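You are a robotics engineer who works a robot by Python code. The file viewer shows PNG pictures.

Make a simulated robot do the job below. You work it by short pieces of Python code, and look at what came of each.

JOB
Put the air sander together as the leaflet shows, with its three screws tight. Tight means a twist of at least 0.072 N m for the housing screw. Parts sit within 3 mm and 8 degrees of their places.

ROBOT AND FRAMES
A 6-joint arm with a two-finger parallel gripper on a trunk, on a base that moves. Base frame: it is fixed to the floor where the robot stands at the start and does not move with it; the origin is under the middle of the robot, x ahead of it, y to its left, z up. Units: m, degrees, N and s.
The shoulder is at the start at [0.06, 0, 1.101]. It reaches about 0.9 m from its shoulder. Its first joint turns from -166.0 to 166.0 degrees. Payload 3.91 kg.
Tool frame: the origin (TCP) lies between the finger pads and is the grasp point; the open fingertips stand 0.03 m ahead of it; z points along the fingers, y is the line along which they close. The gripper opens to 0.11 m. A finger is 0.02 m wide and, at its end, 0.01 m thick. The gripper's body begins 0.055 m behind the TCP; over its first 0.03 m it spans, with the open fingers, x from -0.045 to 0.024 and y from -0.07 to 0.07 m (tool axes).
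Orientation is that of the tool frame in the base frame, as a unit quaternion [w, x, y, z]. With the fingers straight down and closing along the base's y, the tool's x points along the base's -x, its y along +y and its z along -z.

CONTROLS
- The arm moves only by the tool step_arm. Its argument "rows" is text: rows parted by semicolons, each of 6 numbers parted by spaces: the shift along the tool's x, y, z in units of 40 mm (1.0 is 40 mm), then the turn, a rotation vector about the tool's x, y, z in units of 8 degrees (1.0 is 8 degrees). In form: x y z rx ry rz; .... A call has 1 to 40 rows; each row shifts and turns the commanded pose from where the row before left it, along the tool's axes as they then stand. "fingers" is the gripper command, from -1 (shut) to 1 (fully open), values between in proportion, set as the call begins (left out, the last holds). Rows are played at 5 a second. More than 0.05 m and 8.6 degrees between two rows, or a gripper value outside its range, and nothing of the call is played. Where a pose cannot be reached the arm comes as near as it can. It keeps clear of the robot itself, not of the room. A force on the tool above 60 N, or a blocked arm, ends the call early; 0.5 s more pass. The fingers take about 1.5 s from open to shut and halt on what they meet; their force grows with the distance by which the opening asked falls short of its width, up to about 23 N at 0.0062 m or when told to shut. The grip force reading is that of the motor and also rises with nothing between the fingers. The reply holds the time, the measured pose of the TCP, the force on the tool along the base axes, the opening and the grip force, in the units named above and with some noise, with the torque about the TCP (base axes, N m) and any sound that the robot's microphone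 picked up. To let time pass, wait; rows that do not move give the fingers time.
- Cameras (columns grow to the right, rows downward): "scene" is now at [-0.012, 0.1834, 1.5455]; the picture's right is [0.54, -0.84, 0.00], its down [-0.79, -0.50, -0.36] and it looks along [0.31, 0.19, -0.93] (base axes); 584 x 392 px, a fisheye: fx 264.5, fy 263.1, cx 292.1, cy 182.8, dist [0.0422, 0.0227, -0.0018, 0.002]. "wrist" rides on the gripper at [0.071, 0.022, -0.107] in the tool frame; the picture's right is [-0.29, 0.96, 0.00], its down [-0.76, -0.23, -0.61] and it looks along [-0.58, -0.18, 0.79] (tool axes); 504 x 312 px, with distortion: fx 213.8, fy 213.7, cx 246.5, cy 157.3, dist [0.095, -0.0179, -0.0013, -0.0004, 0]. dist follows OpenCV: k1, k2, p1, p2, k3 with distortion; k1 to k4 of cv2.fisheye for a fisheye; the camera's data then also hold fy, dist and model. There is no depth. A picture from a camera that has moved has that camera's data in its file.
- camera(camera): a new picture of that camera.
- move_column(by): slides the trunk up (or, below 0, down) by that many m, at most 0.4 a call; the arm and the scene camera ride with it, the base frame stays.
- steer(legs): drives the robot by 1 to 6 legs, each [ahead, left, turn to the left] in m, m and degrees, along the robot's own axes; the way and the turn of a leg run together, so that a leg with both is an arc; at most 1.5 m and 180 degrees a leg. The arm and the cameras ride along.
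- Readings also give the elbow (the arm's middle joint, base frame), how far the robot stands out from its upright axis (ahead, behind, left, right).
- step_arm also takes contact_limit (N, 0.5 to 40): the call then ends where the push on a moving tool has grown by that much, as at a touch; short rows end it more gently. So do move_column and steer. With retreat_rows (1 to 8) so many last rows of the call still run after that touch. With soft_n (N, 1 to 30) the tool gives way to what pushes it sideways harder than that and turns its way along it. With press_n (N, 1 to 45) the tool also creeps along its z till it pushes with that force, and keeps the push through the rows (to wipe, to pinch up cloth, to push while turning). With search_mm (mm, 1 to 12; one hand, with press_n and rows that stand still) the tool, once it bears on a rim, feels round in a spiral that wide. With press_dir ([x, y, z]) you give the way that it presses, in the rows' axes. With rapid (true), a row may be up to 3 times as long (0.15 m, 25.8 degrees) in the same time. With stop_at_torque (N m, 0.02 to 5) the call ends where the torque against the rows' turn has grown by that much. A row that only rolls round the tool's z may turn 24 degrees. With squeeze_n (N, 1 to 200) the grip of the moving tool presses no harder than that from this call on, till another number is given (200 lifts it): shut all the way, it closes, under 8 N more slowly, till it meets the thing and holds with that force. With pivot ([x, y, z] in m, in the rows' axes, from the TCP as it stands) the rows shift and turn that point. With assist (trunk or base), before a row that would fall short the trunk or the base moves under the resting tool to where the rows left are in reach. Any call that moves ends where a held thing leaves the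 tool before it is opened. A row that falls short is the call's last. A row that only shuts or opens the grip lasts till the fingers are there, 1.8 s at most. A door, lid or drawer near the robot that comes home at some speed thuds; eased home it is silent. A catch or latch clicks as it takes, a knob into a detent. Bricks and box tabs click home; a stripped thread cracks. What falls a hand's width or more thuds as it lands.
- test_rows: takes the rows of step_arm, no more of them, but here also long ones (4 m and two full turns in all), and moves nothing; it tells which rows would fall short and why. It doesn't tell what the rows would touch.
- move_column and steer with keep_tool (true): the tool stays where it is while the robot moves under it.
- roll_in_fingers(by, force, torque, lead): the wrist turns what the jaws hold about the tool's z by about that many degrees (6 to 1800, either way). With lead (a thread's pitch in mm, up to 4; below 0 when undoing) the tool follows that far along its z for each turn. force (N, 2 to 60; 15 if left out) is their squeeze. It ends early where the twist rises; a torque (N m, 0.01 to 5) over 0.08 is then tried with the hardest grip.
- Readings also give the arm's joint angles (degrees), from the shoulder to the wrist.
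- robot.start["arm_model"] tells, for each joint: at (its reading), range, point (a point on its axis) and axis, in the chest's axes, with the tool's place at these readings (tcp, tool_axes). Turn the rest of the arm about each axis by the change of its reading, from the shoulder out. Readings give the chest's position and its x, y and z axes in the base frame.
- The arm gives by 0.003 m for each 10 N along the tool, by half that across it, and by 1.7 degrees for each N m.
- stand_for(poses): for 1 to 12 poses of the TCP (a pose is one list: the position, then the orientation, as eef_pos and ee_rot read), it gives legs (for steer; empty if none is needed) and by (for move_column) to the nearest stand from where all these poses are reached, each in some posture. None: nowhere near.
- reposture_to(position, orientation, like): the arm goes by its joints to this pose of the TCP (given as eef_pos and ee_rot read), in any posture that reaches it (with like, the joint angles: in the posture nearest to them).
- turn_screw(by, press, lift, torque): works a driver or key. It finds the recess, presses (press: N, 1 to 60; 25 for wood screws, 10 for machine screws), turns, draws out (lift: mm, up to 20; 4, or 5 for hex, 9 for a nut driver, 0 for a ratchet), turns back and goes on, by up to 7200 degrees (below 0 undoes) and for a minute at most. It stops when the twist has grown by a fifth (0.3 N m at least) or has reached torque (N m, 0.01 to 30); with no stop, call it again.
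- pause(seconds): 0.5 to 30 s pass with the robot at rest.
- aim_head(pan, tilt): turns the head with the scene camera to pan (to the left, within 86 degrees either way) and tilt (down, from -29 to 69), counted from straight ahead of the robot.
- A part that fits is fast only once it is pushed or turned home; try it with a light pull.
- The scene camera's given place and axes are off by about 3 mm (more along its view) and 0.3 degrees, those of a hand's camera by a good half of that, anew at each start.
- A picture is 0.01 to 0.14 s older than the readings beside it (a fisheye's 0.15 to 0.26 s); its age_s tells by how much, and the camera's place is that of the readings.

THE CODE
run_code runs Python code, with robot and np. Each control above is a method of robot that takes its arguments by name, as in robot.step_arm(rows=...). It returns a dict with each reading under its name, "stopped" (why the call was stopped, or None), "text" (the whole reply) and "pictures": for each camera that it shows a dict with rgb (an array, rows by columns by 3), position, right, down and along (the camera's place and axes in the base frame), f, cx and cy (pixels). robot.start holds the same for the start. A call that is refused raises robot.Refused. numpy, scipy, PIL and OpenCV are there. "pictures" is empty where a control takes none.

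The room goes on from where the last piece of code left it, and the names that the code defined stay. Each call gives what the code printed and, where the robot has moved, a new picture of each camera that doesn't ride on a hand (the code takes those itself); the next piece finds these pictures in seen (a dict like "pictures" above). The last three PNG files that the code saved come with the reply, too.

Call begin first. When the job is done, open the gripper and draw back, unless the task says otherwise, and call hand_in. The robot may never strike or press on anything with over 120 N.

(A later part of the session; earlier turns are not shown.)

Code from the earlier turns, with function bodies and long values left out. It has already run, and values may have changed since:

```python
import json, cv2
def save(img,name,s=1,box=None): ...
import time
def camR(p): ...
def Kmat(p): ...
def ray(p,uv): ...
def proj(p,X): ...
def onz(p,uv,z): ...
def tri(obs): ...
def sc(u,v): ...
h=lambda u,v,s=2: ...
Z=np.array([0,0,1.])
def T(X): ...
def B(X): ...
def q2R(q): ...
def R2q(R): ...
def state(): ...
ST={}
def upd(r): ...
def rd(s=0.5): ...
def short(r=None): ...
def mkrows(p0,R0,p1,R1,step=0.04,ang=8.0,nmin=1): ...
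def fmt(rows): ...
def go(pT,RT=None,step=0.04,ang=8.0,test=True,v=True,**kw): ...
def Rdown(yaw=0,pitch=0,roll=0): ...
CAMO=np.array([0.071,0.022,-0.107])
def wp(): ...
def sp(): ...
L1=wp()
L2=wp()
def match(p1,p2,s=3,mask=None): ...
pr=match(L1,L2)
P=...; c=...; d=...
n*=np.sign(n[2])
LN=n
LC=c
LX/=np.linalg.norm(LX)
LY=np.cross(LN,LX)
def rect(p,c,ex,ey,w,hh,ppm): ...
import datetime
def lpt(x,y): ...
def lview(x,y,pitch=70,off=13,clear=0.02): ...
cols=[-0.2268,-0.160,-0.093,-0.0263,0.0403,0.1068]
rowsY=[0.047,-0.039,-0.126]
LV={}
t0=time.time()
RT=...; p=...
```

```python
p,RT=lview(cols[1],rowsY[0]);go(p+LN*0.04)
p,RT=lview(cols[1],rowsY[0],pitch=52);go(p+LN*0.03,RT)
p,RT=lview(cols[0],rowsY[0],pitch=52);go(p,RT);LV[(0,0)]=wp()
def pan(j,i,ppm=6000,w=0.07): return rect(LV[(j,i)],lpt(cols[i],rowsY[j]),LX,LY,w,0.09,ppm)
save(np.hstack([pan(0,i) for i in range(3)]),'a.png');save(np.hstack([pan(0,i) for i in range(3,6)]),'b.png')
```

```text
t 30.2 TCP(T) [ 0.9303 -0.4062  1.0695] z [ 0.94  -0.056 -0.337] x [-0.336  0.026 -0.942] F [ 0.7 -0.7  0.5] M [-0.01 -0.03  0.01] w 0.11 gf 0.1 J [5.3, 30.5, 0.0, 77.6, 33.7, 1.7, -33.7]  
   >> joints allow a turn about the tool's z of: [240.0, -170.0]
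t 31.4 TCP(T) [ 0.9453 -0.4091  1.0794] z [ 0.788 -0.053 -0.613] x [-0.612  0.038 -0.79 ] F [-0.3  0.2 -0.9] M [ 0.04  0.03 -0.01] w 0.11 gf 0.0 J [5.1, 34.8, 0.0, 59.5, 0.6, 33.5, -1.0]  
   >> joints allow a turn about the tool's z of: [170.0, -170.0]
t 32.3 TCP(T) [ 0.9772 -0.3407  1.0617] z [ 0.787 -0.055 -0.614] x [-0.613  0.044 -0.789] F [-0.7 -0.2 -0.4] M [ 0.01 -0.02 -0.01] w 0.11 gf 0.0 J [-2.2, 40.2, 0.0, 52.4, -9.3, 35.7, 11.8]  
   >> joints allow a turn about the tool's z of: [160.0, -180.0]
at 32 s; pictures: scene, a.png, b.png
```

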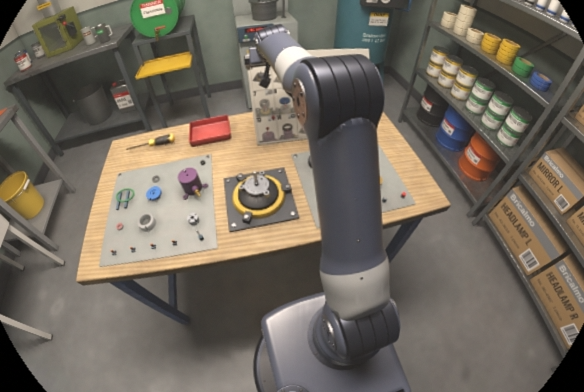

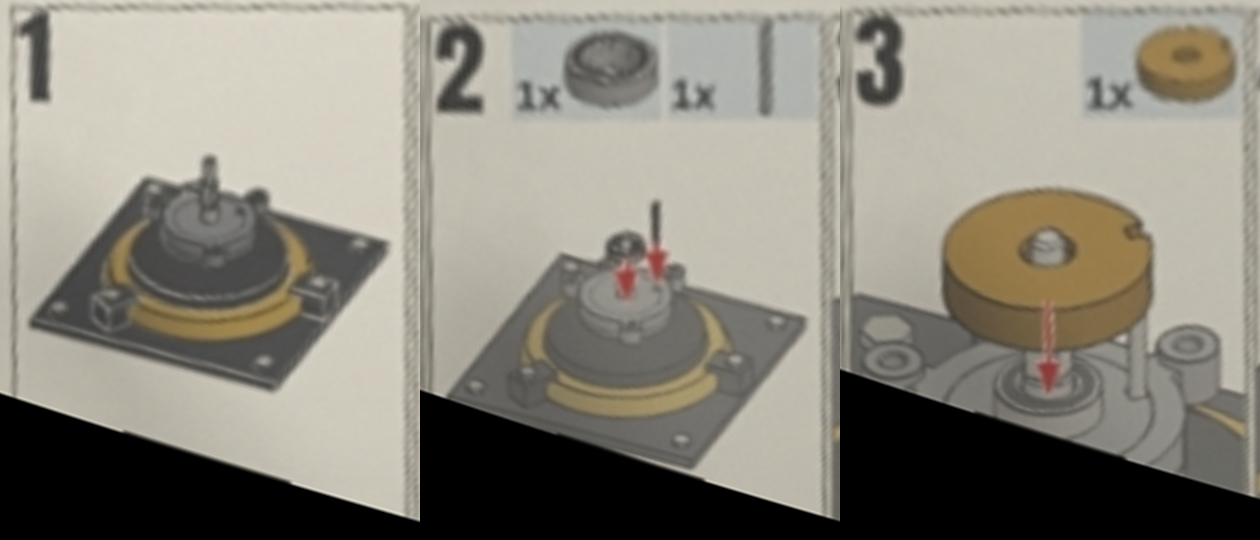

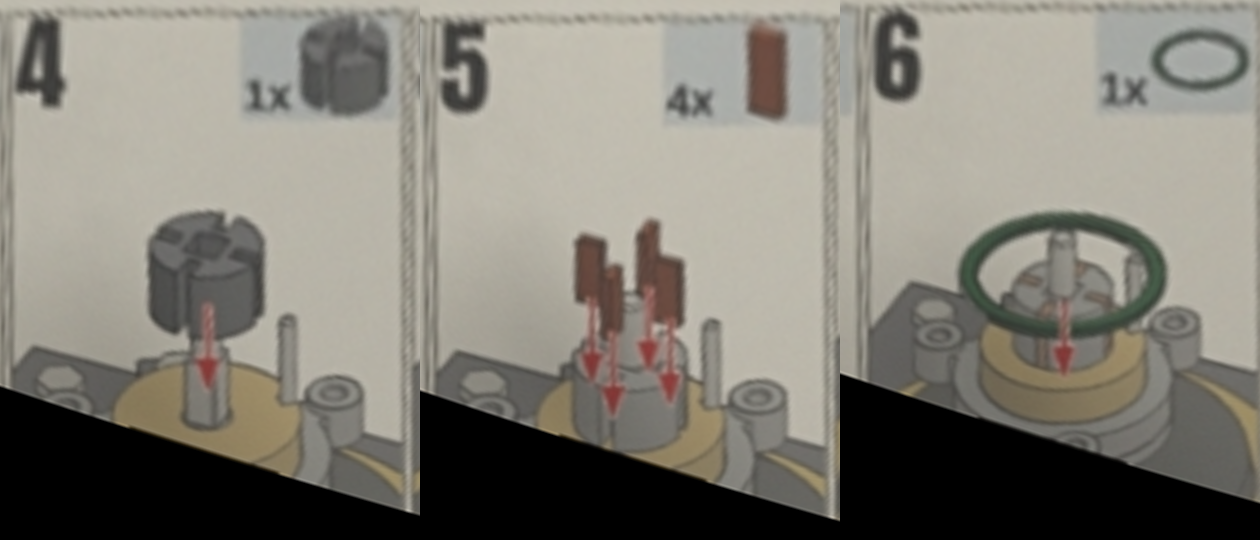

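```python
for i in range(6):
    p,RT=lview(cols[i],rowsY[1]-0.022,pitch=56);go(p,RT,v=False);LV[(1,i)]=wp()
short()
def pan2(j,i,ppm=6000,w=0.07,up=0.04): return rect(LV[(j,i)],lpt(cols[i],rowsY[j]+up/2),LX,LY,w,0.09+up,ppm)
save(np.hstack([pan2(1,i) for i in range(3)]),'a.png');save(np.hstack([pan2(1,i) for i in range(3,6)]),'b.png')
```

```text
t 38.2 TCP(T) [ 0.8973 -0.6726  0.9662] z [ 0.827 -0.061 -0.56 ] x [-0.559  0.033 -0.829] F [ 0.5 -1.2  0.6] M [-0.01 -0.01 -0.01] w 0.11 gf 0.0 J [34.1, 45.2, 0.0, 62.8, 52.8, 30.6, -66.4]  
   >> joints allow a turn about the tool's z of: [240.0, -100.0]
at 38 s; pictures: scene, a.png, b.png
```

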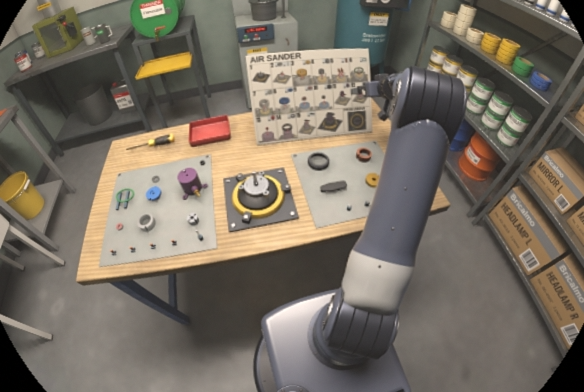

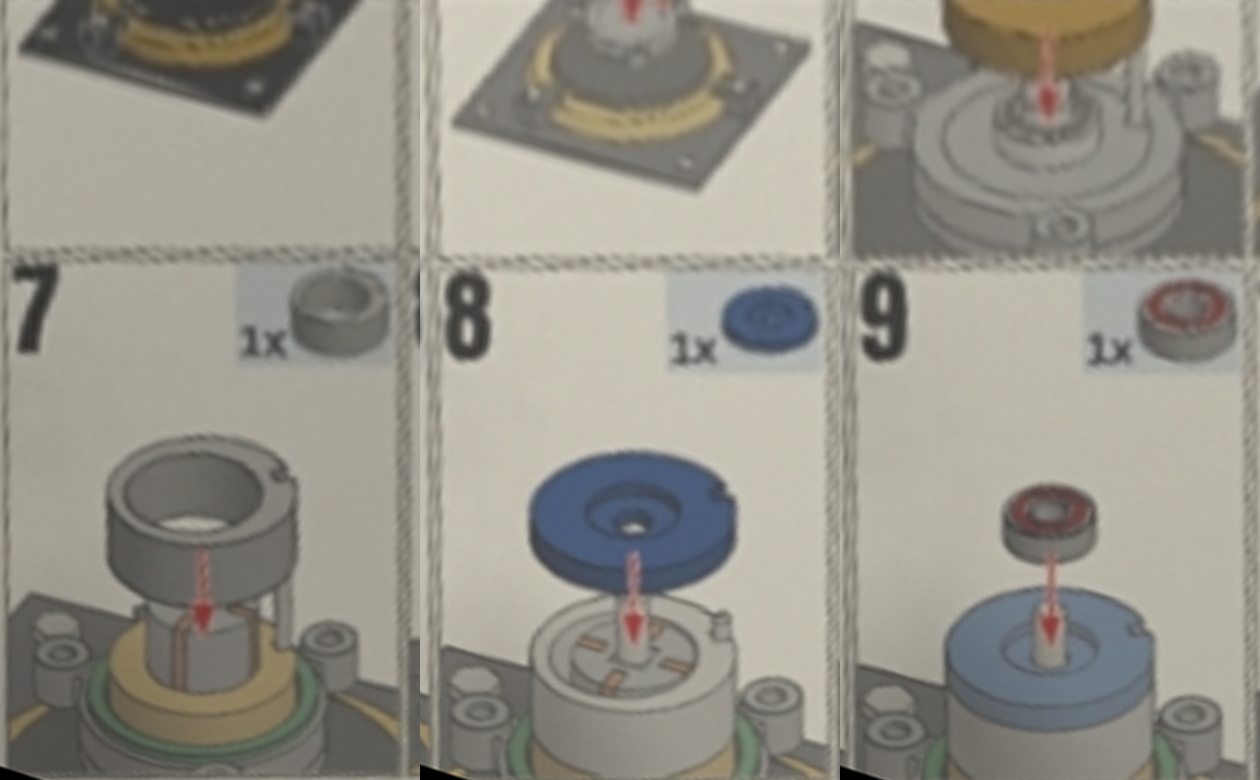

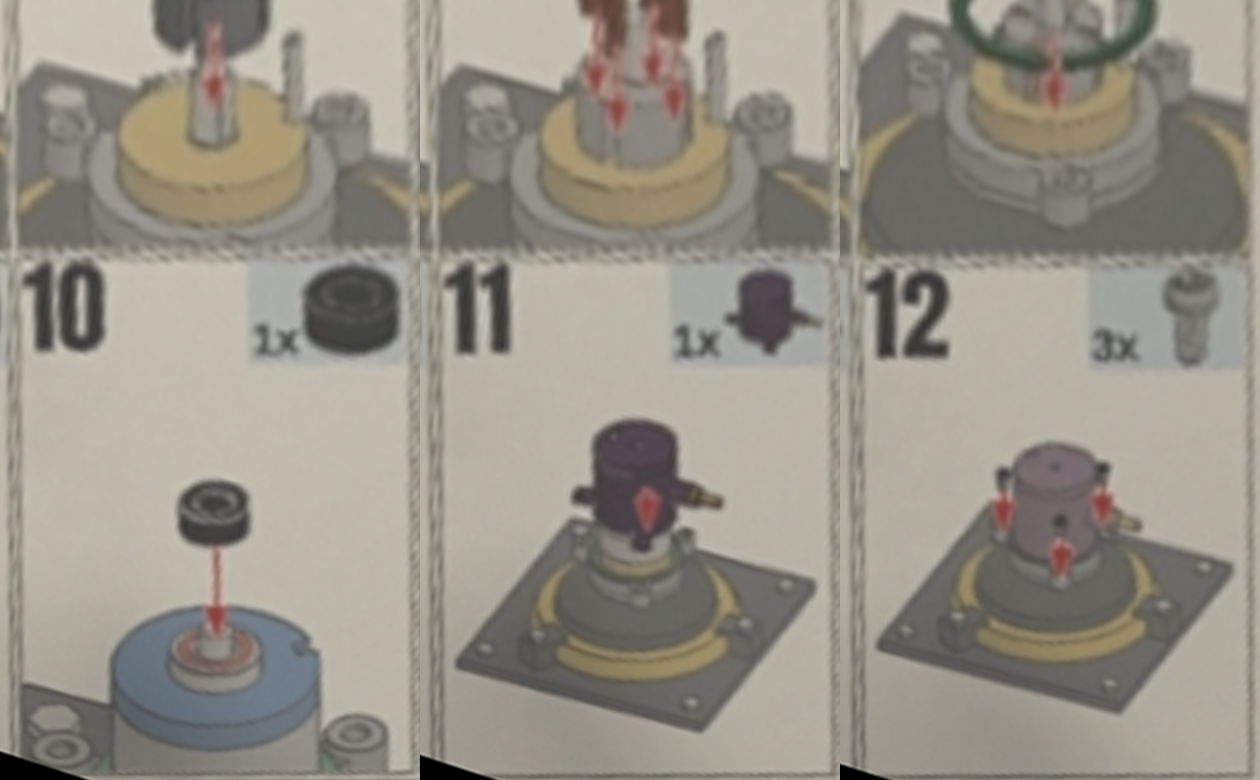

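```python
xs3=[0.09,-0.01,-0.093,-0.16,-0.2268]
for i,x in enumerate(xs3):
    p,RT=lview(x,rowsY[2]-0.02,pitch=48)
    if i==0: print(p,p+RT@CAMO)
    go(p,RT,v=False);LV[(2,i)]=wp()
short()
save(np.hstack([rect(LV[(2,i)],lpt(xs3[i],rowsY[2]),LX,LY,0.07,0.1,6000) for i in (4,3,2)]),'a.png')
save(np.hstack([rect(LV[(2,i)],lpt(xs3[i],rowsY[2]),LX,LY,0.105,0.1,6500) for i in (1,0)]),'b.png')
```

```text
[ 0.8591 -0.6529  0.8984] [ 0.7339 -0.6224  0.9172]
t 43.7 TCP(T) [ 0.8826 -0.3354  0.8986] z [ 0.738 -0.052 -0.673] x [-0.671  0.042 -0.74 ] F [0.6 0.6 0.7] M [-0.02 -0.02  0.01] w 0.11 gf 0.0 J [-3.3, 37.2, 0.0, 85.5, -31.0, 11.4, 35.7]  
   >> joints allow a turn about the tool's z of: [140.0, -210.0]
at 44 s; pictures: scene, a.png, b.png
```

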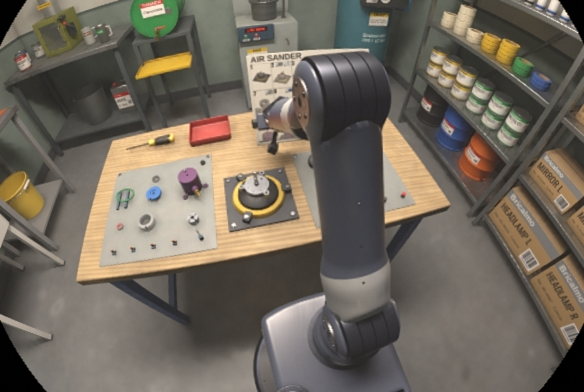

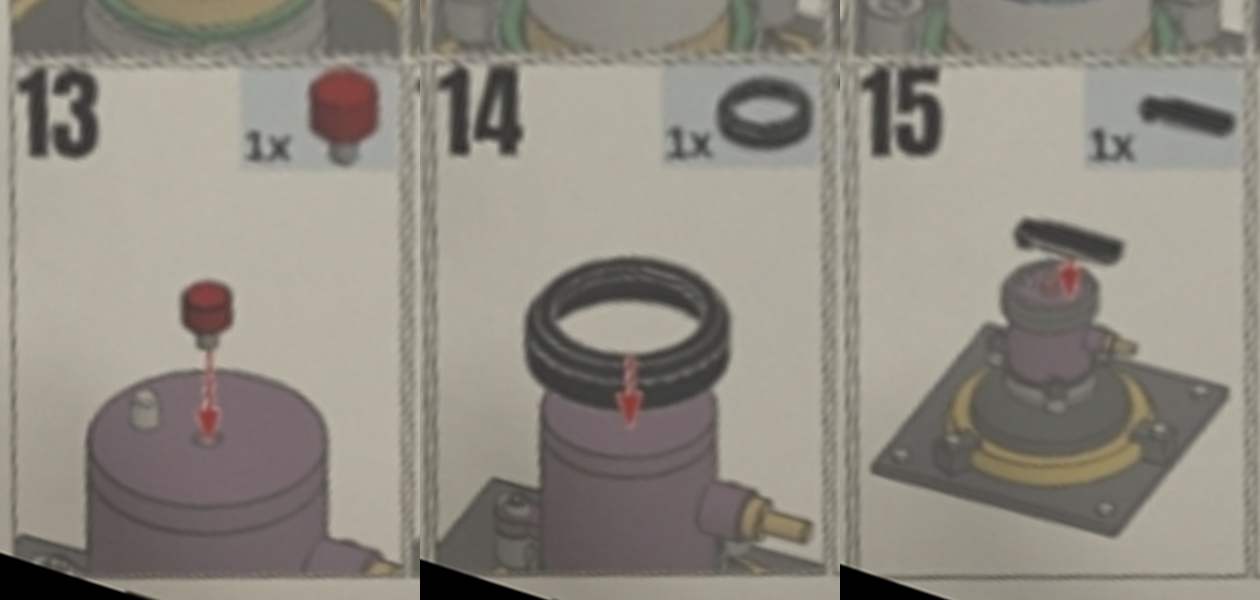

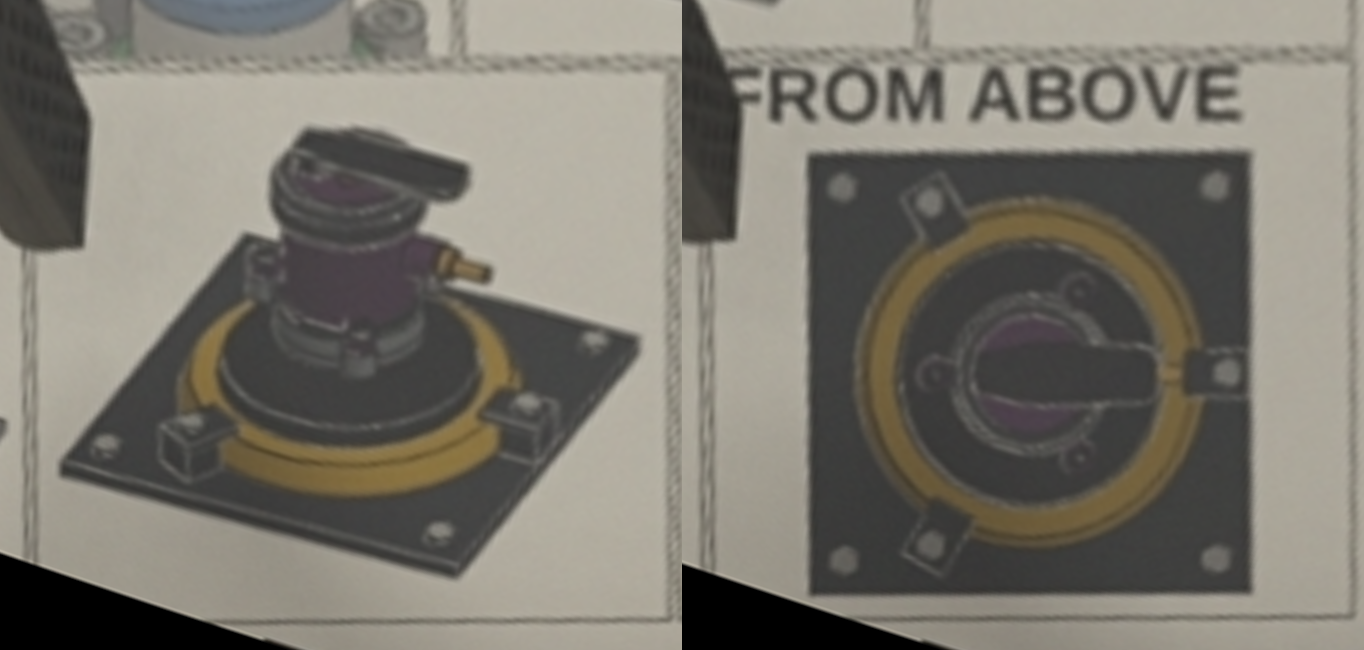

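```python
go(T(ST['p'])+LN*0.1)
go([0.70,-0.36,1.05],Rdown(0,0))
r=upd(robot.move_column(by=0.17));short()
print(T(np.r_[r['robot x, y, heading'][:2],0]),r['robot x, y, heading'])
r=upd(robot.steer(legs=[[0.0,0.15,0],[0.045,0,0]]));short()
print(T(np.r_[r['robot x, y, heading'][:2],0]),r['robot x, y, heading'])
robot.aim_head(pan=-15,tilt=60);r=rd();print(r['text'])
```

```text
t 44.8 TCP(T) [ 0.7924 -0.3304  0.9496] z [ 0.74  -0.046 -0.671] x [-0.67   0.041 -0.742] F [ 0.9 -0.4  0.2] M [-0.02  0.02 -0.03] w 0.11 gf 0.0 J [-5.0, 20.9, 0.0, 100.2, -31.5, 13.4, 37.1]  
   >> joints allow a turn about the tool's z of: [130.0, -210.0]
t 47.2 TCP(T) [ 0.701  -0.3602  1.0508] z [ 0.002  0.004 -1.   ] x [-1.     0.01  -0.002] F [ 0.5  0.5 -0.3] M [ 0.02  0.02 -0.02] w 0.11 gf 0.1 J [1.1, 20.0, 0.0, 70.5, 0.2, 89.4, 0.1]  
   >> joints allow a turn about the tool's z of: [170.0, -170.0]
t 49.9 TCP(T) [ 0.7022 -0.3626  1.2203] z [ 0.001  0.002 -1.   ] x [-1.     0.01  -0.001] F [0.  0.1 0.1] M [ 0.03 -0.    0.  ] w 0.11 gf 0.0 J [1.2, 20.0, 0.0, 70.3, 0.2, 89.6, 0.1]  
[ 0.2084 -0.356   0.    ] [0.4074, -0.0649, 51.2]
t 52.1 TCP(T) [ 0.7454 -0.2077  1.2202] z [ 0.001  0.002 -1.   ] x [-1.     0.01  -0.001] F [0.2 0.2 0.3] M [-0.02 -0.02  0.02] w 0.11 gf 0.0 J [1.2, 20.0, 0.0, 70.2, 0.2, 89.6, 0.1]  
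[ 0.2542 -0.2109  0.    ] [0.3243, 0.0626, 51.2]
clock: 53.7
eef_pos: [0.6335, 0.4441, 1.2204]
ee_rot: [0.0, -0.423, 0.906, 0.001]
wrist_force: [-0.2, 0.4, 0.0]
mean force: [-0.22, 0.02, 0.07]
moment: [-0.01, -0.01, -0.01]
grip_width: 0.11
gripper_force: 0.0
joint angles: [1.2, 20.0, 0.0, 70.2, 0.2, 89.7, 0.1]
elbow: [0.4221, 0.1822, 1.4539]
trunk travel left (down, up): [-0.544, 0.046]
robot x, y, heading: [0.3243, 0.0626, 51.2]
stands out: [0.538, 0.296, 0.296, 0.296]
chest position: [0.3201, 0.0633, 1.104]
chest axes: [[0.6245, 0.781, -0.0006], [-0.781, 0.6245, -0.0004], [0.0, 0.0007, 1.0]]
head pan, tilt: [-15.0, 59.9]
at 54 s; pictures: scene
```

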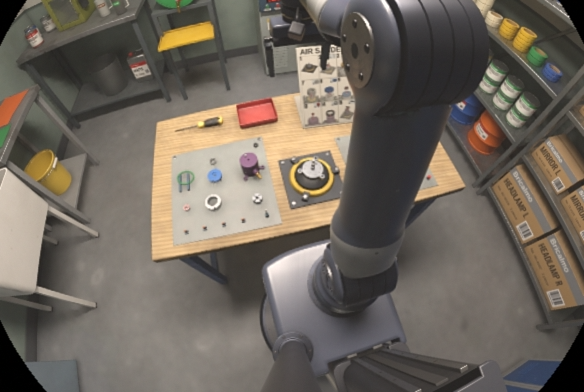

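```python
SV={}
R0=Rdown(0,0)
go([0.62,-0.25,1.0],R0)
for k,(u,v) in enumerate([(0.60,-0.25),(0.60,-0.08),(0.60,0.12),(0.74,0.12),(0.74,-0.08),(0.74,-0.25),(0.72,-0.52),(0.58,-0.55)]):
    go([u,v,0.98],R0,v=False);rd();SV[k]=wp()
short()
def ortho(p,u,v,z,w,hh,ppm): return rect(p,[u,v,z],[0,-1,0],[1,0,0],w,hh,ppm)
def grid(img,u,v,ppm,d=0.05):
    img=img.copy();H,W=img.shape[:2]
    for vv in np.arange(np.ceil((v-W/2/ppm)/d)*d,v+W/2/ppm,d):
        x=int(round(W/2-(vv-v)*ppm-.5));cv2.line(img,(x,0),(x,10),(255,255,0),1);cv2.line(img,(x,H-10),(x,H),(255,255,0),1);cv2.putText(img,'%.3f'%vv,(x-18,22),0,0.38,(255,255,0),1)
    for uu in np.arange(np.ceil((u-H/2/ppm)/d)*d,u+H/2/ppm,d):
        y=int(round(H/2-(uu-u)*ppm-.5));cv2.line(img,(0,y),(10,y),(255,255,0),1);cv2.putText(img,'%.3f'%uu,(12,y+4),0,0.38,(255,255,0),1)
    return img
def og(p,u,v,z,w,hh,ppm,d=0.05): return grid(ortho(p,u,v,z,w,hh,ppm),u,v,ppm,d)
save(np.vstack([og(SV[3],0.82,0.1,0.812,0.36,0.22,3000),og(SV[2],0.65,0.1,0.812,0.36,0.22,3000)]),'a.png')
save(np.vstack([og(SV[4],0.82,-0.12,0.812,0.4,0.22,3000),og(SV[1],0.65,-0.12,0.812,0.4,0.22,3000)]),'b.png')
save(np.vstack([og(SV[6],0.77,-0.52,0.812,0.4,0.22,3000),og(SV[7],0.62,-0.52,0.812,0.4,0.22,3000)]),'c.png')
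```

```text
t 56.3 TCP(T) [ 0.6225 -0.249   0.9999] z [ 0.002  0.004 -1.   ] x [-1.     0.001 -0.002] F [-0.3 -0.5 -0.8] M [-0.01  0.01 -0.02] w 0.11 gf 0.1 J [8.7, 19.0, 0.0, 114.5, 0.3, 46.5, -8.2]  
   >> joints allow a turn about the tool's z of: [180.0, -160.0]
t 73.5 TCP(T) [ 0.5794 -0.551   0.9803] z [-0.007  0.003 -1.   ] x [-1.    -0.001  0.007] F [-0.9 -0.5 -0.6] M [-0.    0.02 -0.01] w 0.11 gf 0.0 J [52.9, 36.2, 0.0, 91.7, -0.2, 52.4, -52.0]  
   >> mean force: [0.36, -0.08, 0.2]
at 74 s; pictures: scene, a.png, b.png, c.png
```

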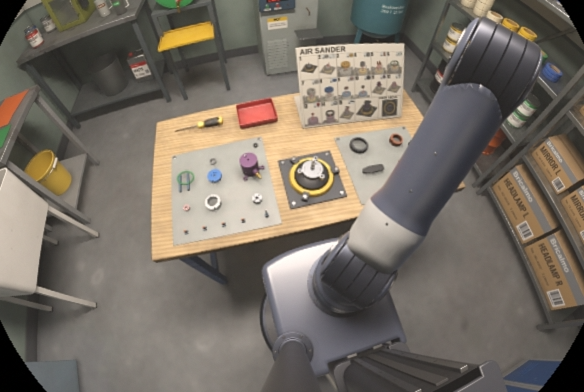

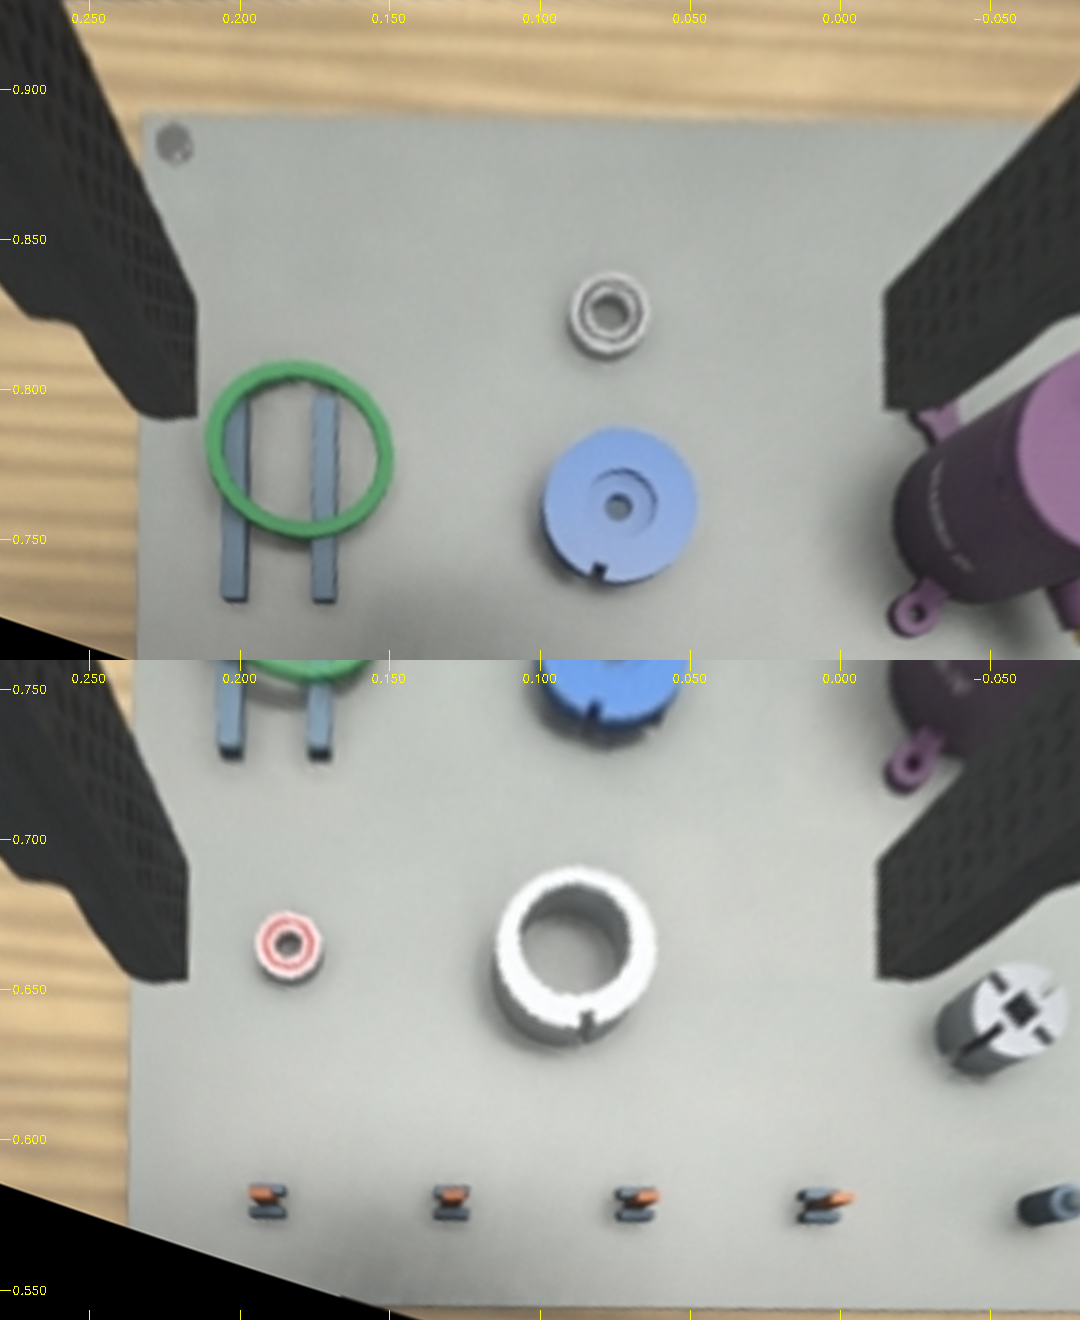

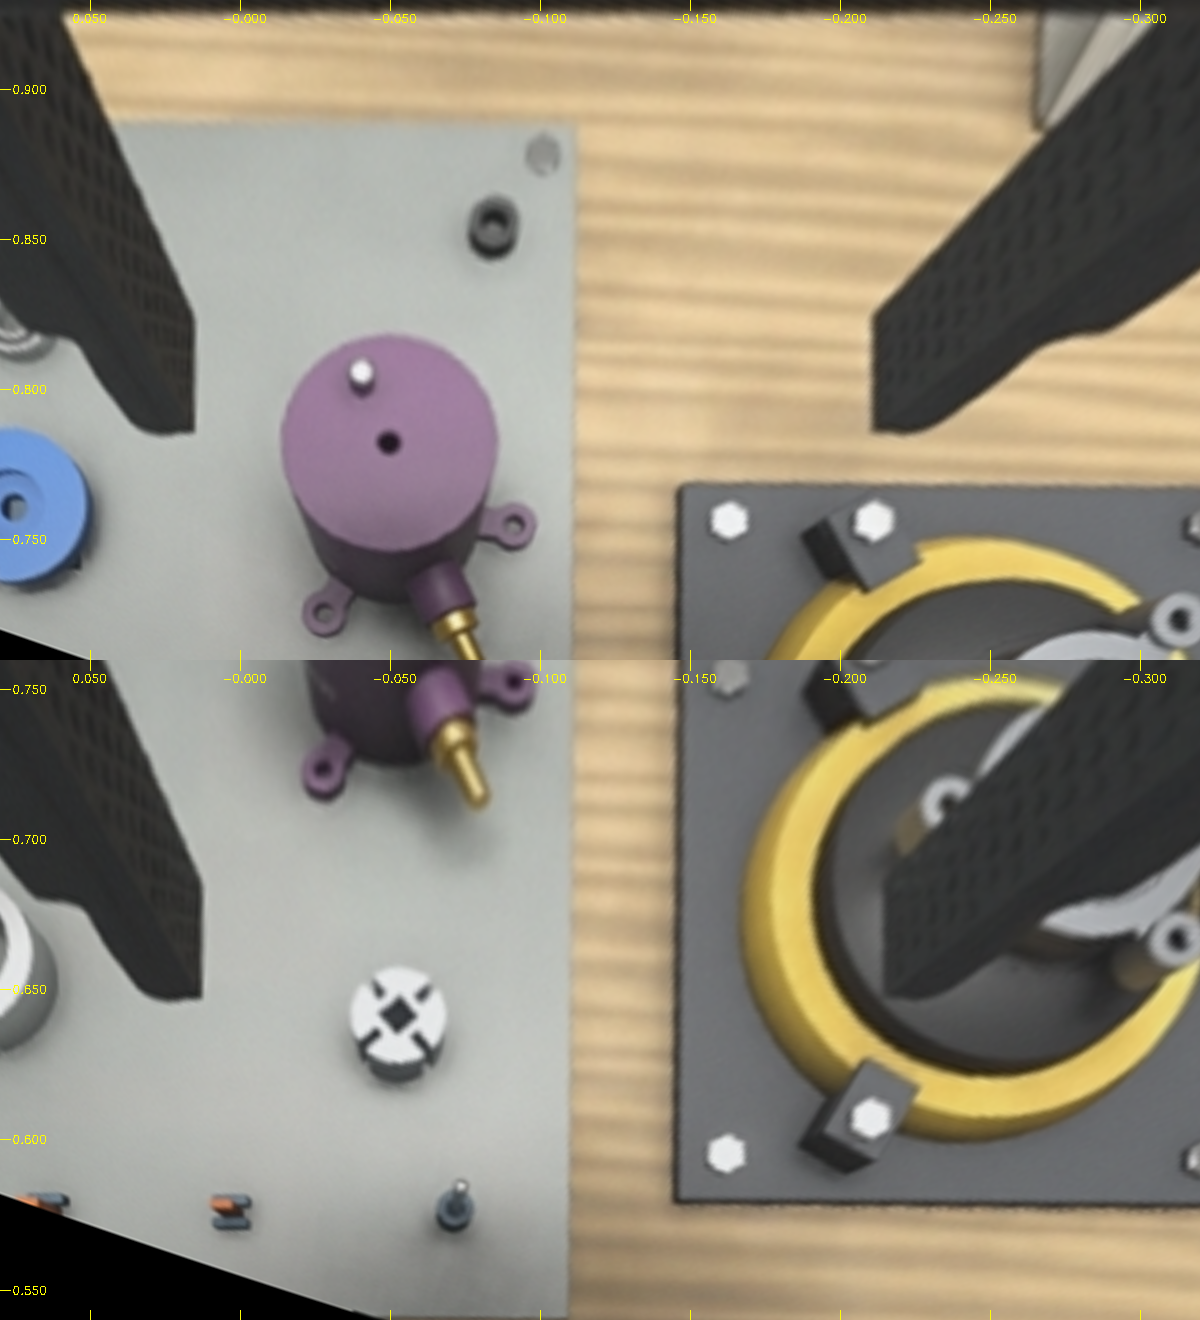

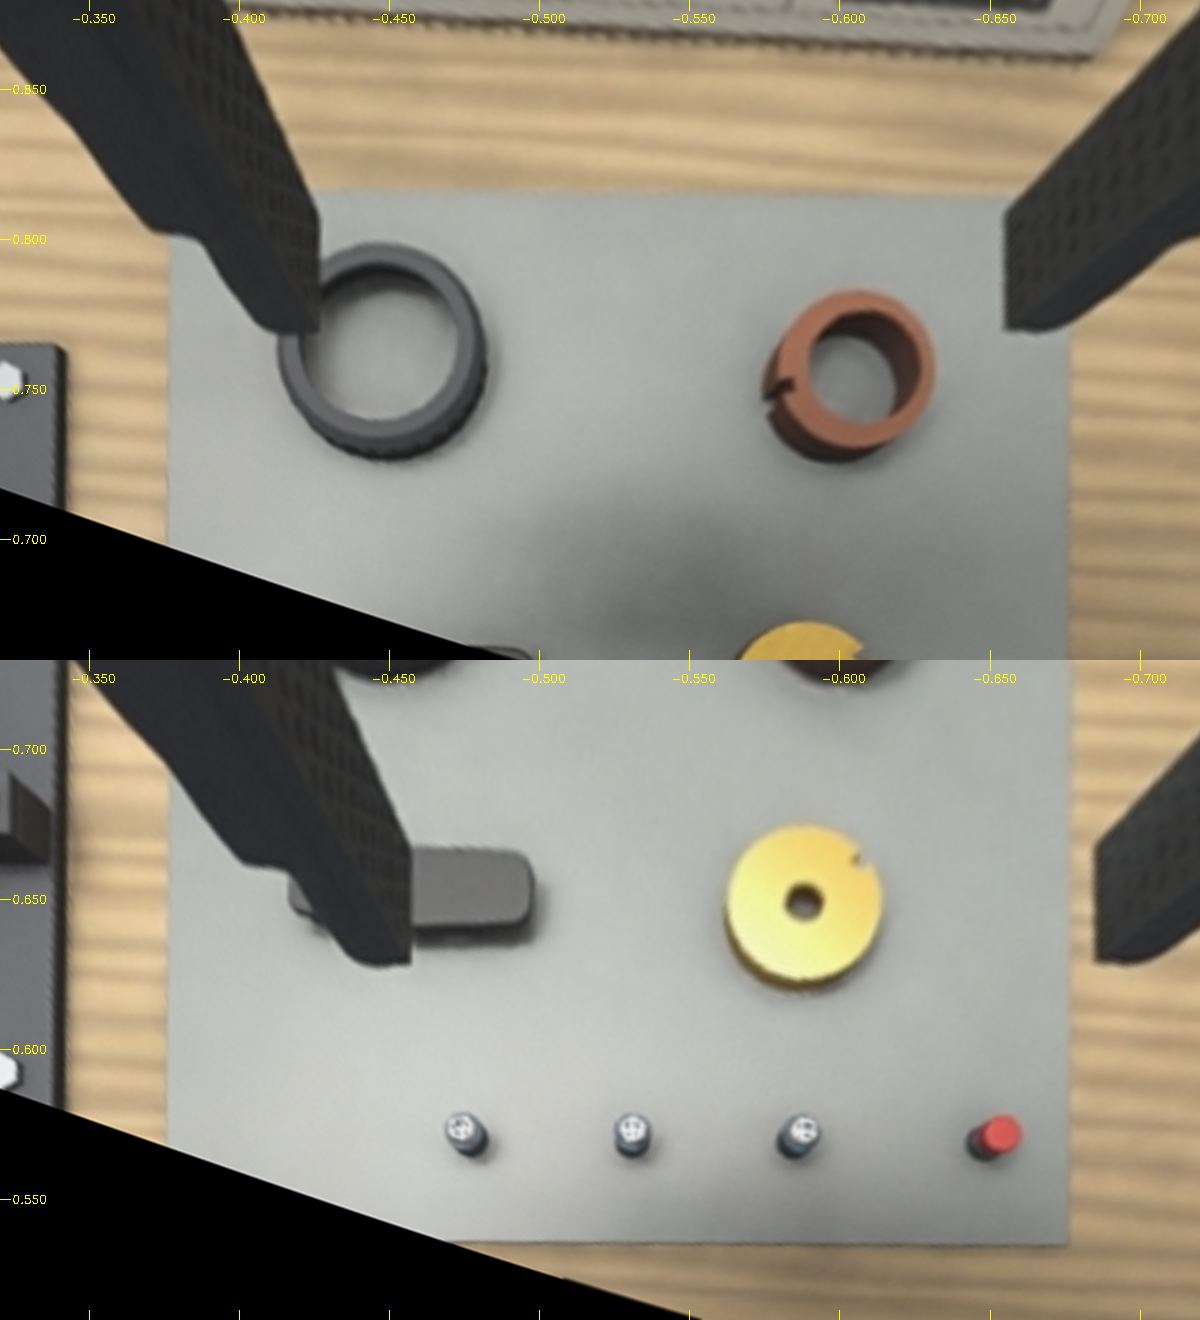

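```python
t0=time.time()
ps=[robot.camera(camera='wrist')['pictures']['wrist'] for i in range(8)];print(time.time()-t0)
for p in ps: print(p['position'],p['right'],p['along'],p['age_s'],p['rgb'].mean().round(2))
print(np.std([p['rgb'].astype(float) for p in ps],0).mean())
t0=time.time()
for i in range(8):
    r=rd();p=wp();print(r['eef_pos'],r['ee_rot'],r['joint angles'],r['chest position'],r['mean force'],(p['position']-ST['p'])@ST['R'],p['position'])
print(time.time()-t0)
r=robot.step_arm(rows='0 0 0 0 0 0');print(r['text'],r['pictures'].keys())
```

```text
3.435368061065674
[0.7319 0.0565 1.0877] [-0.5562  0.831   0.0011] [ 0.4989  0.3349 -0.7993] 0.036 100.24
[0.7319 0.0565 1.0877] [-0.5562  0.831   0.0011] [ 0.4989  0.3349 -0.7993] 0.036 90.45
[0.7319 0.0565 1.0877] [-0.5562  0.831   0.0011] [ 0.4989  0.3349 -0.7993] 0.036 96.26
[0.7319 0.0565 1.0877] [-0.5562  0.831   0.0011] [ 0.4989  0.3349 -0.7993] 0.036 95.16
[0.7319 0.0565 1.0877] [-0.5562  0.831   0.0011] [ 0.4989  0.3349 -0.7993] 0.036 89.51
[0.7319 0.0565 1.0877] [-0.5562  0.831   0.0011] [ 0.4989  0.3349 -0.7993] 0.036 95.03
[0.7319 0.0565 1.0877] [-0.5562  0.831   0.0011] [ 0.4989  0.3349 -0.7993] 0.036 99.24
[0.7319 0.0565 1.0877] [-0.5562  0.831   0.0011] [ 0.4989  0.3349 -0.7993] 0.036 95.76
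3.585035685680045
[0.7935, 0.0981, 0.9803] [-0.004, -0.428, 0.904, 0.0] [52.9, 36.2, 0.0, 91.7, -0.2, 52.4, -52.0] [0.3216, 0.0629, 1.1048] [-0.15, -0.1, -0.24] [ 0.0719  0.0216 -0.1068] [0.732  0.0565 1.0877]
[0.7935, 0.0981, 0.9803] [-0.004, -0.428, 0.904, 0.0] [52.9, 36.2, 0.0, 91.7, -0.2, 52.4, -52.0] [0.3216, 0.0629, 1.1048] [0.15, -0.04, 0.12] [ 0.0719  0.0216 -0.1068] [0.732  0.0565 1.0877]
[0.7935, 0.0981, 0.9803] [-0.004, -0.428, 0.904, 0.0] [52.9, 36.2, 0.0, 91.7, -0.2, 52.4, -52.0] [0.3216, 0.0629, 1.1048] [0.07, -0.55, -0.07] [ 0.0719  0.0216 -0.1068] [0.732  0.0565 1.0877]
[0.7935, 0.0981, 0.9803] [-0.004, -0.428, 0.904, 0.0] [52.9, 36.2, 0.0, 91.7, -0.2, 52.4, -52.0] [0.3216, 0.0629, 1.1048] [-0.35, -0.1, -0.36] [ 0.0719  0.0216 -0.1068] [0.732  0.0565 1.0877]
[0.7935, 0.0981, 0.9803] [-0.004, -0.428, 0.904, 0.0] [52.9, 36.2, 0.0, 91.7, -0.2, 52.4, -52.0] [0.3216, 0.0629, 1.1048] [-0.19, -0.1, -0.03] [ 0.0719  0.0216 -0.1068] [0.732  0.0565 1.0877]
[0.7935, 0.0981, 0.9803] [-0.004, -0.428, 0.904, 0.0] [52.9, 36.2, 0.0, 91.7, -0.2, 52.4, -52.0] [0.3216, 0.0629, 1.1048] [-0.05, 0.16, 0.11] [ 0.0719  0.0216 -0.1068] [0.732  0.0565 1.0877]
[0.7935, 0.0981, 0.9803] [-0.004, -0.428, 0.904, 0.0] [52.9, 36.2, 0.0, 91.7, -0.2, 52.4, -52.0] [0.3216, 0.0629, 1.1048] [0.16, -0.03, 0.29] [ 0.0719  0.0216 -0.1068] [0.732  0.0565 1.0877]
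[0.7935, 0.0981, 0.9803] [-0.004, -0.428, 0.904, 0.0] [52.9, 36.2, 0.0, 91.7, -0.2, 52.4, -52.0] [0.3216, 0.0629, 1.1048] [-0.12, 0.35, 0.37] [ 0.0719  0.0216 -0.1068] [0.732  0.0565 1.0877]
6.927207946777344
clock: 77.9
eef_pos: [0.7935, 0.0981, 0.9803]
ee_rot: [-0.004, -0.428, 0.904, 0.0]
wrist_force: [0.8, 0.5, 0.7]
mean force: [0.05, -0.4, -0.11]
moment: [0.0, 0.01, 0.0]
grip_width: 0.11
gripper_force: 0.0
joint angles: [52.9, 36.2, 0.0, 91.7, -0.2, 52.4, -52.0]
elbow: [0.5481, 0.104, 1.4181]
joints allow a turn about the tool's z of: [220.0, -120.0]
trunk travel left (down, up): [-0.544, 0.046]
robot x, y, heading: [0.3243, 0.0626, 51.2]
stands out: [0.381, 0.296, 0.296, 0.419]
chest position: [0.3216, 0.0629, 1.1048]
chest axes: [[0.6245, 0.781, -0.0004], [-0.781, 0.6245, 0.0004], [0.0005, 0.0, 1.0]]
head pan, tilt: [-15.0, 59.9] dict_keys([])
at 78 s; pictures: scene
```

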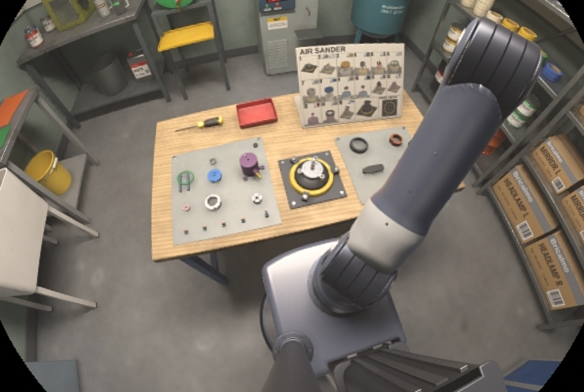

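```python
for k,p in list(SV.items())+list(LV.items()):
    print(k,((p['position']-p['tcp'])@p['Rt']*1000).round(2),(p['Rt'].T@camR(p)).T.ravel().round(4))
print(robot.start['pictures']['wrist']['position']-robot.start['eef_pos'])
```

```text
0 [  72.05   21.83 -106.94] [-0.2917  0.9565  0.0002 -0.7591 -0.2313 -0.6085 -0.5819 -0.1777  0.7936]
1 [  72.28   22.89 -106.25] [-0.2908  0.9568  0.0011 -0.7594 -0.23   -0.6087 -0.5822 -0.1778  0.7934]
2 [  71.63   24.46 -106.45] [-0.291   0.9567  0.0023 -0.7595 -0.2295 -0.6087 -0.5818 -0.1789  0.7934]
3 [  72.59   23.03 -108.28] [-0.2922  0.9564 -0.0014 -0.759  -0.2327 -0.608  -0.5817 -0.1766  0.7939]
4 [  71.24   22.82 -106.91] [-0.29    0.9569  0.0006 -0.7599 -0.2298 -0.608  -0.5818 -0.1768  0.794 ]
5 [  72.7    21.79 -106.65] [-0.2898  0.9572 -0.0028 -0.7592 -0.2316 -0.6082 -0.5826 -0.1741  0.7938]
6 [  71.98   22.63 -106.77] [-0.2895  0.9572  0.0006 -0.7612 -0.2298 -0.6065 -0.5803 -0.1761  0.7951]
7 [  71.92   21.71 -106.81] [-0.2903  0.9569  0.0001 -0.7603 -0.2307 -0.6072 -0.581  -0.1764  0.7945]
(0, 5) [  70.28   22.3  -107.38] [-0.2909  0.9567  0.0005 -0.7596 -0.2307 -0.6082 -0.5818 -0.1773  0.7937]
(0, 4) [  71.39   23.84 -108.3 ] [-0.2907  0.9568 -0.0003 -0.7585 -0.2307 -0.6093 -0.5832 -0.1769  0.793 ]
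(0, 3) [  70.77   23.35 -108.65] [-0.2913  0.9566 -0.0011 -0.7596 -0.2319 -0.6077 -0.5817 -0.1762  0.7941]
(0, 2) [  72.54   23.11 -108.88] [-0.2897  0.9571 -0.0022 -0.7586 -0.231  -0.6092 -0.5835 -0.1748  0.793 ]
(0, 1) [  72.4    22.61 -108.57] [-0.2885  0.9574 -0.0002 -0.7585 -0.2287 -0.6102 -0.5843 -0.1759  0.7923]
(0, 0) [  71.52   20.84 -107.28] [-0.2895  0.9573 -0.0021 -0.7595 -0.2309 -0.6082 -0.5826 -0.1745  0.7937]
(1, 0) [  71.75   21.99 -108.04] [-0.2904  0.9569  0.0006 -0.7604 -0.2304 -0.6073 -0.5809 -0.1768  0.7945]
(1, 1) [  71.58   21.04 -106.88] [-0.2909  0.9567 -0.001  -0.7597 -0.2317 -0.6076 -0.5815 -0.1761  0.7943]
(1, 2) [  71.98   22.09 -108.55] [-0.2913  0.9567  0.0026 -0.7605 -0.2299 -0.6073 -0.5804 -0.1789  0.7944]
(1, 3) [  71.08   22.08 -108.64] [-0.2896  0.9572  0.0012 -0.7607 -0.2294 -0.6071 -0.5808 -0.1767  0.7947]
(1, 4) [  70.29   21.47 -108.24] [-0.2911  0.9567 -0.0016 -0.7592 -0.232  -0.608  -0.5822 -0.1758  0.7937]
(1, 5) [  71.79   23.03 -107.52] [-0.2893  0.9573 -0.0034 -0.7586 -0.2314 -0.6091 -0.5838 -0.1736  0.7931]
(2, 0) [  71.63   23.16 -107.52] [-0.2925  0.9563  0.0013 -0.7593 -0.2314 -0.6083 -0.5814 -0.1789  0.7937]
(2, 1) [  73.3    21.5  -106.37] [-0.2906  0.9567 -0.0004 -0.7593 -0.2308 -0.6086 -0.5825 -0.1766  0.7935]
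(2, 2) [  73.19   23.16 -106.32] [-0.2912  0.9566  0.0008 -0.7593 -0.2306 -0.6084 -0.5819 -0.1778  0.7936]
(2, 3) [  72.42   22.01 -107.88] [-0.2918  0.9565  0.0002 -0.7597 -0.2317 -0.6076 -0.581  -0.1774  0.7942]
(2, 4) [  72.8    21.37 -107.11] [-0.2911  0.9567 -0.003  -0.7601 -0.2332 -0.6065 -0.581  -0.1743  0.795 ]
[-0.0711  0.023   0.106 ]
at 78 s; pictures: none, as the robot has not moved
```

```python
def wpa(n=3):
    ps=[wp() for i in range(n)]
    p=dict(ps[-1]);ims=[q['rgb'].astype(np.float32) for q in ps]
    m=np.mean([im.reshape(-1,3).mean(0) for im in ims],0)
    p['rgb']=np.clip(np.mean(ims,0)+.5,0,255).astype(np.uint8);p['J']=ST['r']['joint angles'];p['w']=ST['r']['grip_width']
    return p
CV=[]
go([0.62,-0.4,1.0],R0)
for yaw in (0,40,80,120,155,100,60,20,-20,-60,-100,-150,-120,-80,-40):
    RT=Rdown(yaw,0)
    go([0.672,-0.244,0.99],RT,v=False);rd();CV.append(wpa(2))
short()
save(np.vstack([np.hstack([og(CV[i],0.672,-0.244,0.86,0.2,0.2,3000) for i in ii]) for ii in ((0,2),(4,10))]),'a.png')
save(CV[0]['rgb'],'b.png',2.5)
```

```text
t 79.2 TCP(T) [ 0.62   -0.3989  1.0002] z [-0.001 -0.006 -1.   ] x [-1.     0.003  0.001] F [ 0.3 -0.1 -0.1] M [ 0.01  0.01 -0.03] w 0.11 gf 0.1 J [32.6, 24.9, 0.0, 105.6, -0.3, 49.3, -31.6]  
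   >> joints allow a turn about the tool's z of: [200.0, -140.0]
t 110.3 TCP(T) [ 0.671  -0.2445  0.9901] z [ 0.004 -0.001 -1.   ] x [-0.763  0.646 -0.004] F [0.4 0.5 0.3] M [-0.01  0.03 -0.03] w 0.11 gf 0.0 J [6.9, 26.1, 0.0, 106.3, 0.0, 47.5, 34.1]  
   >> mean force: [-0.32, 0.04, -0.27]
at 110 s; pictures: scene, a.png, b.png
```

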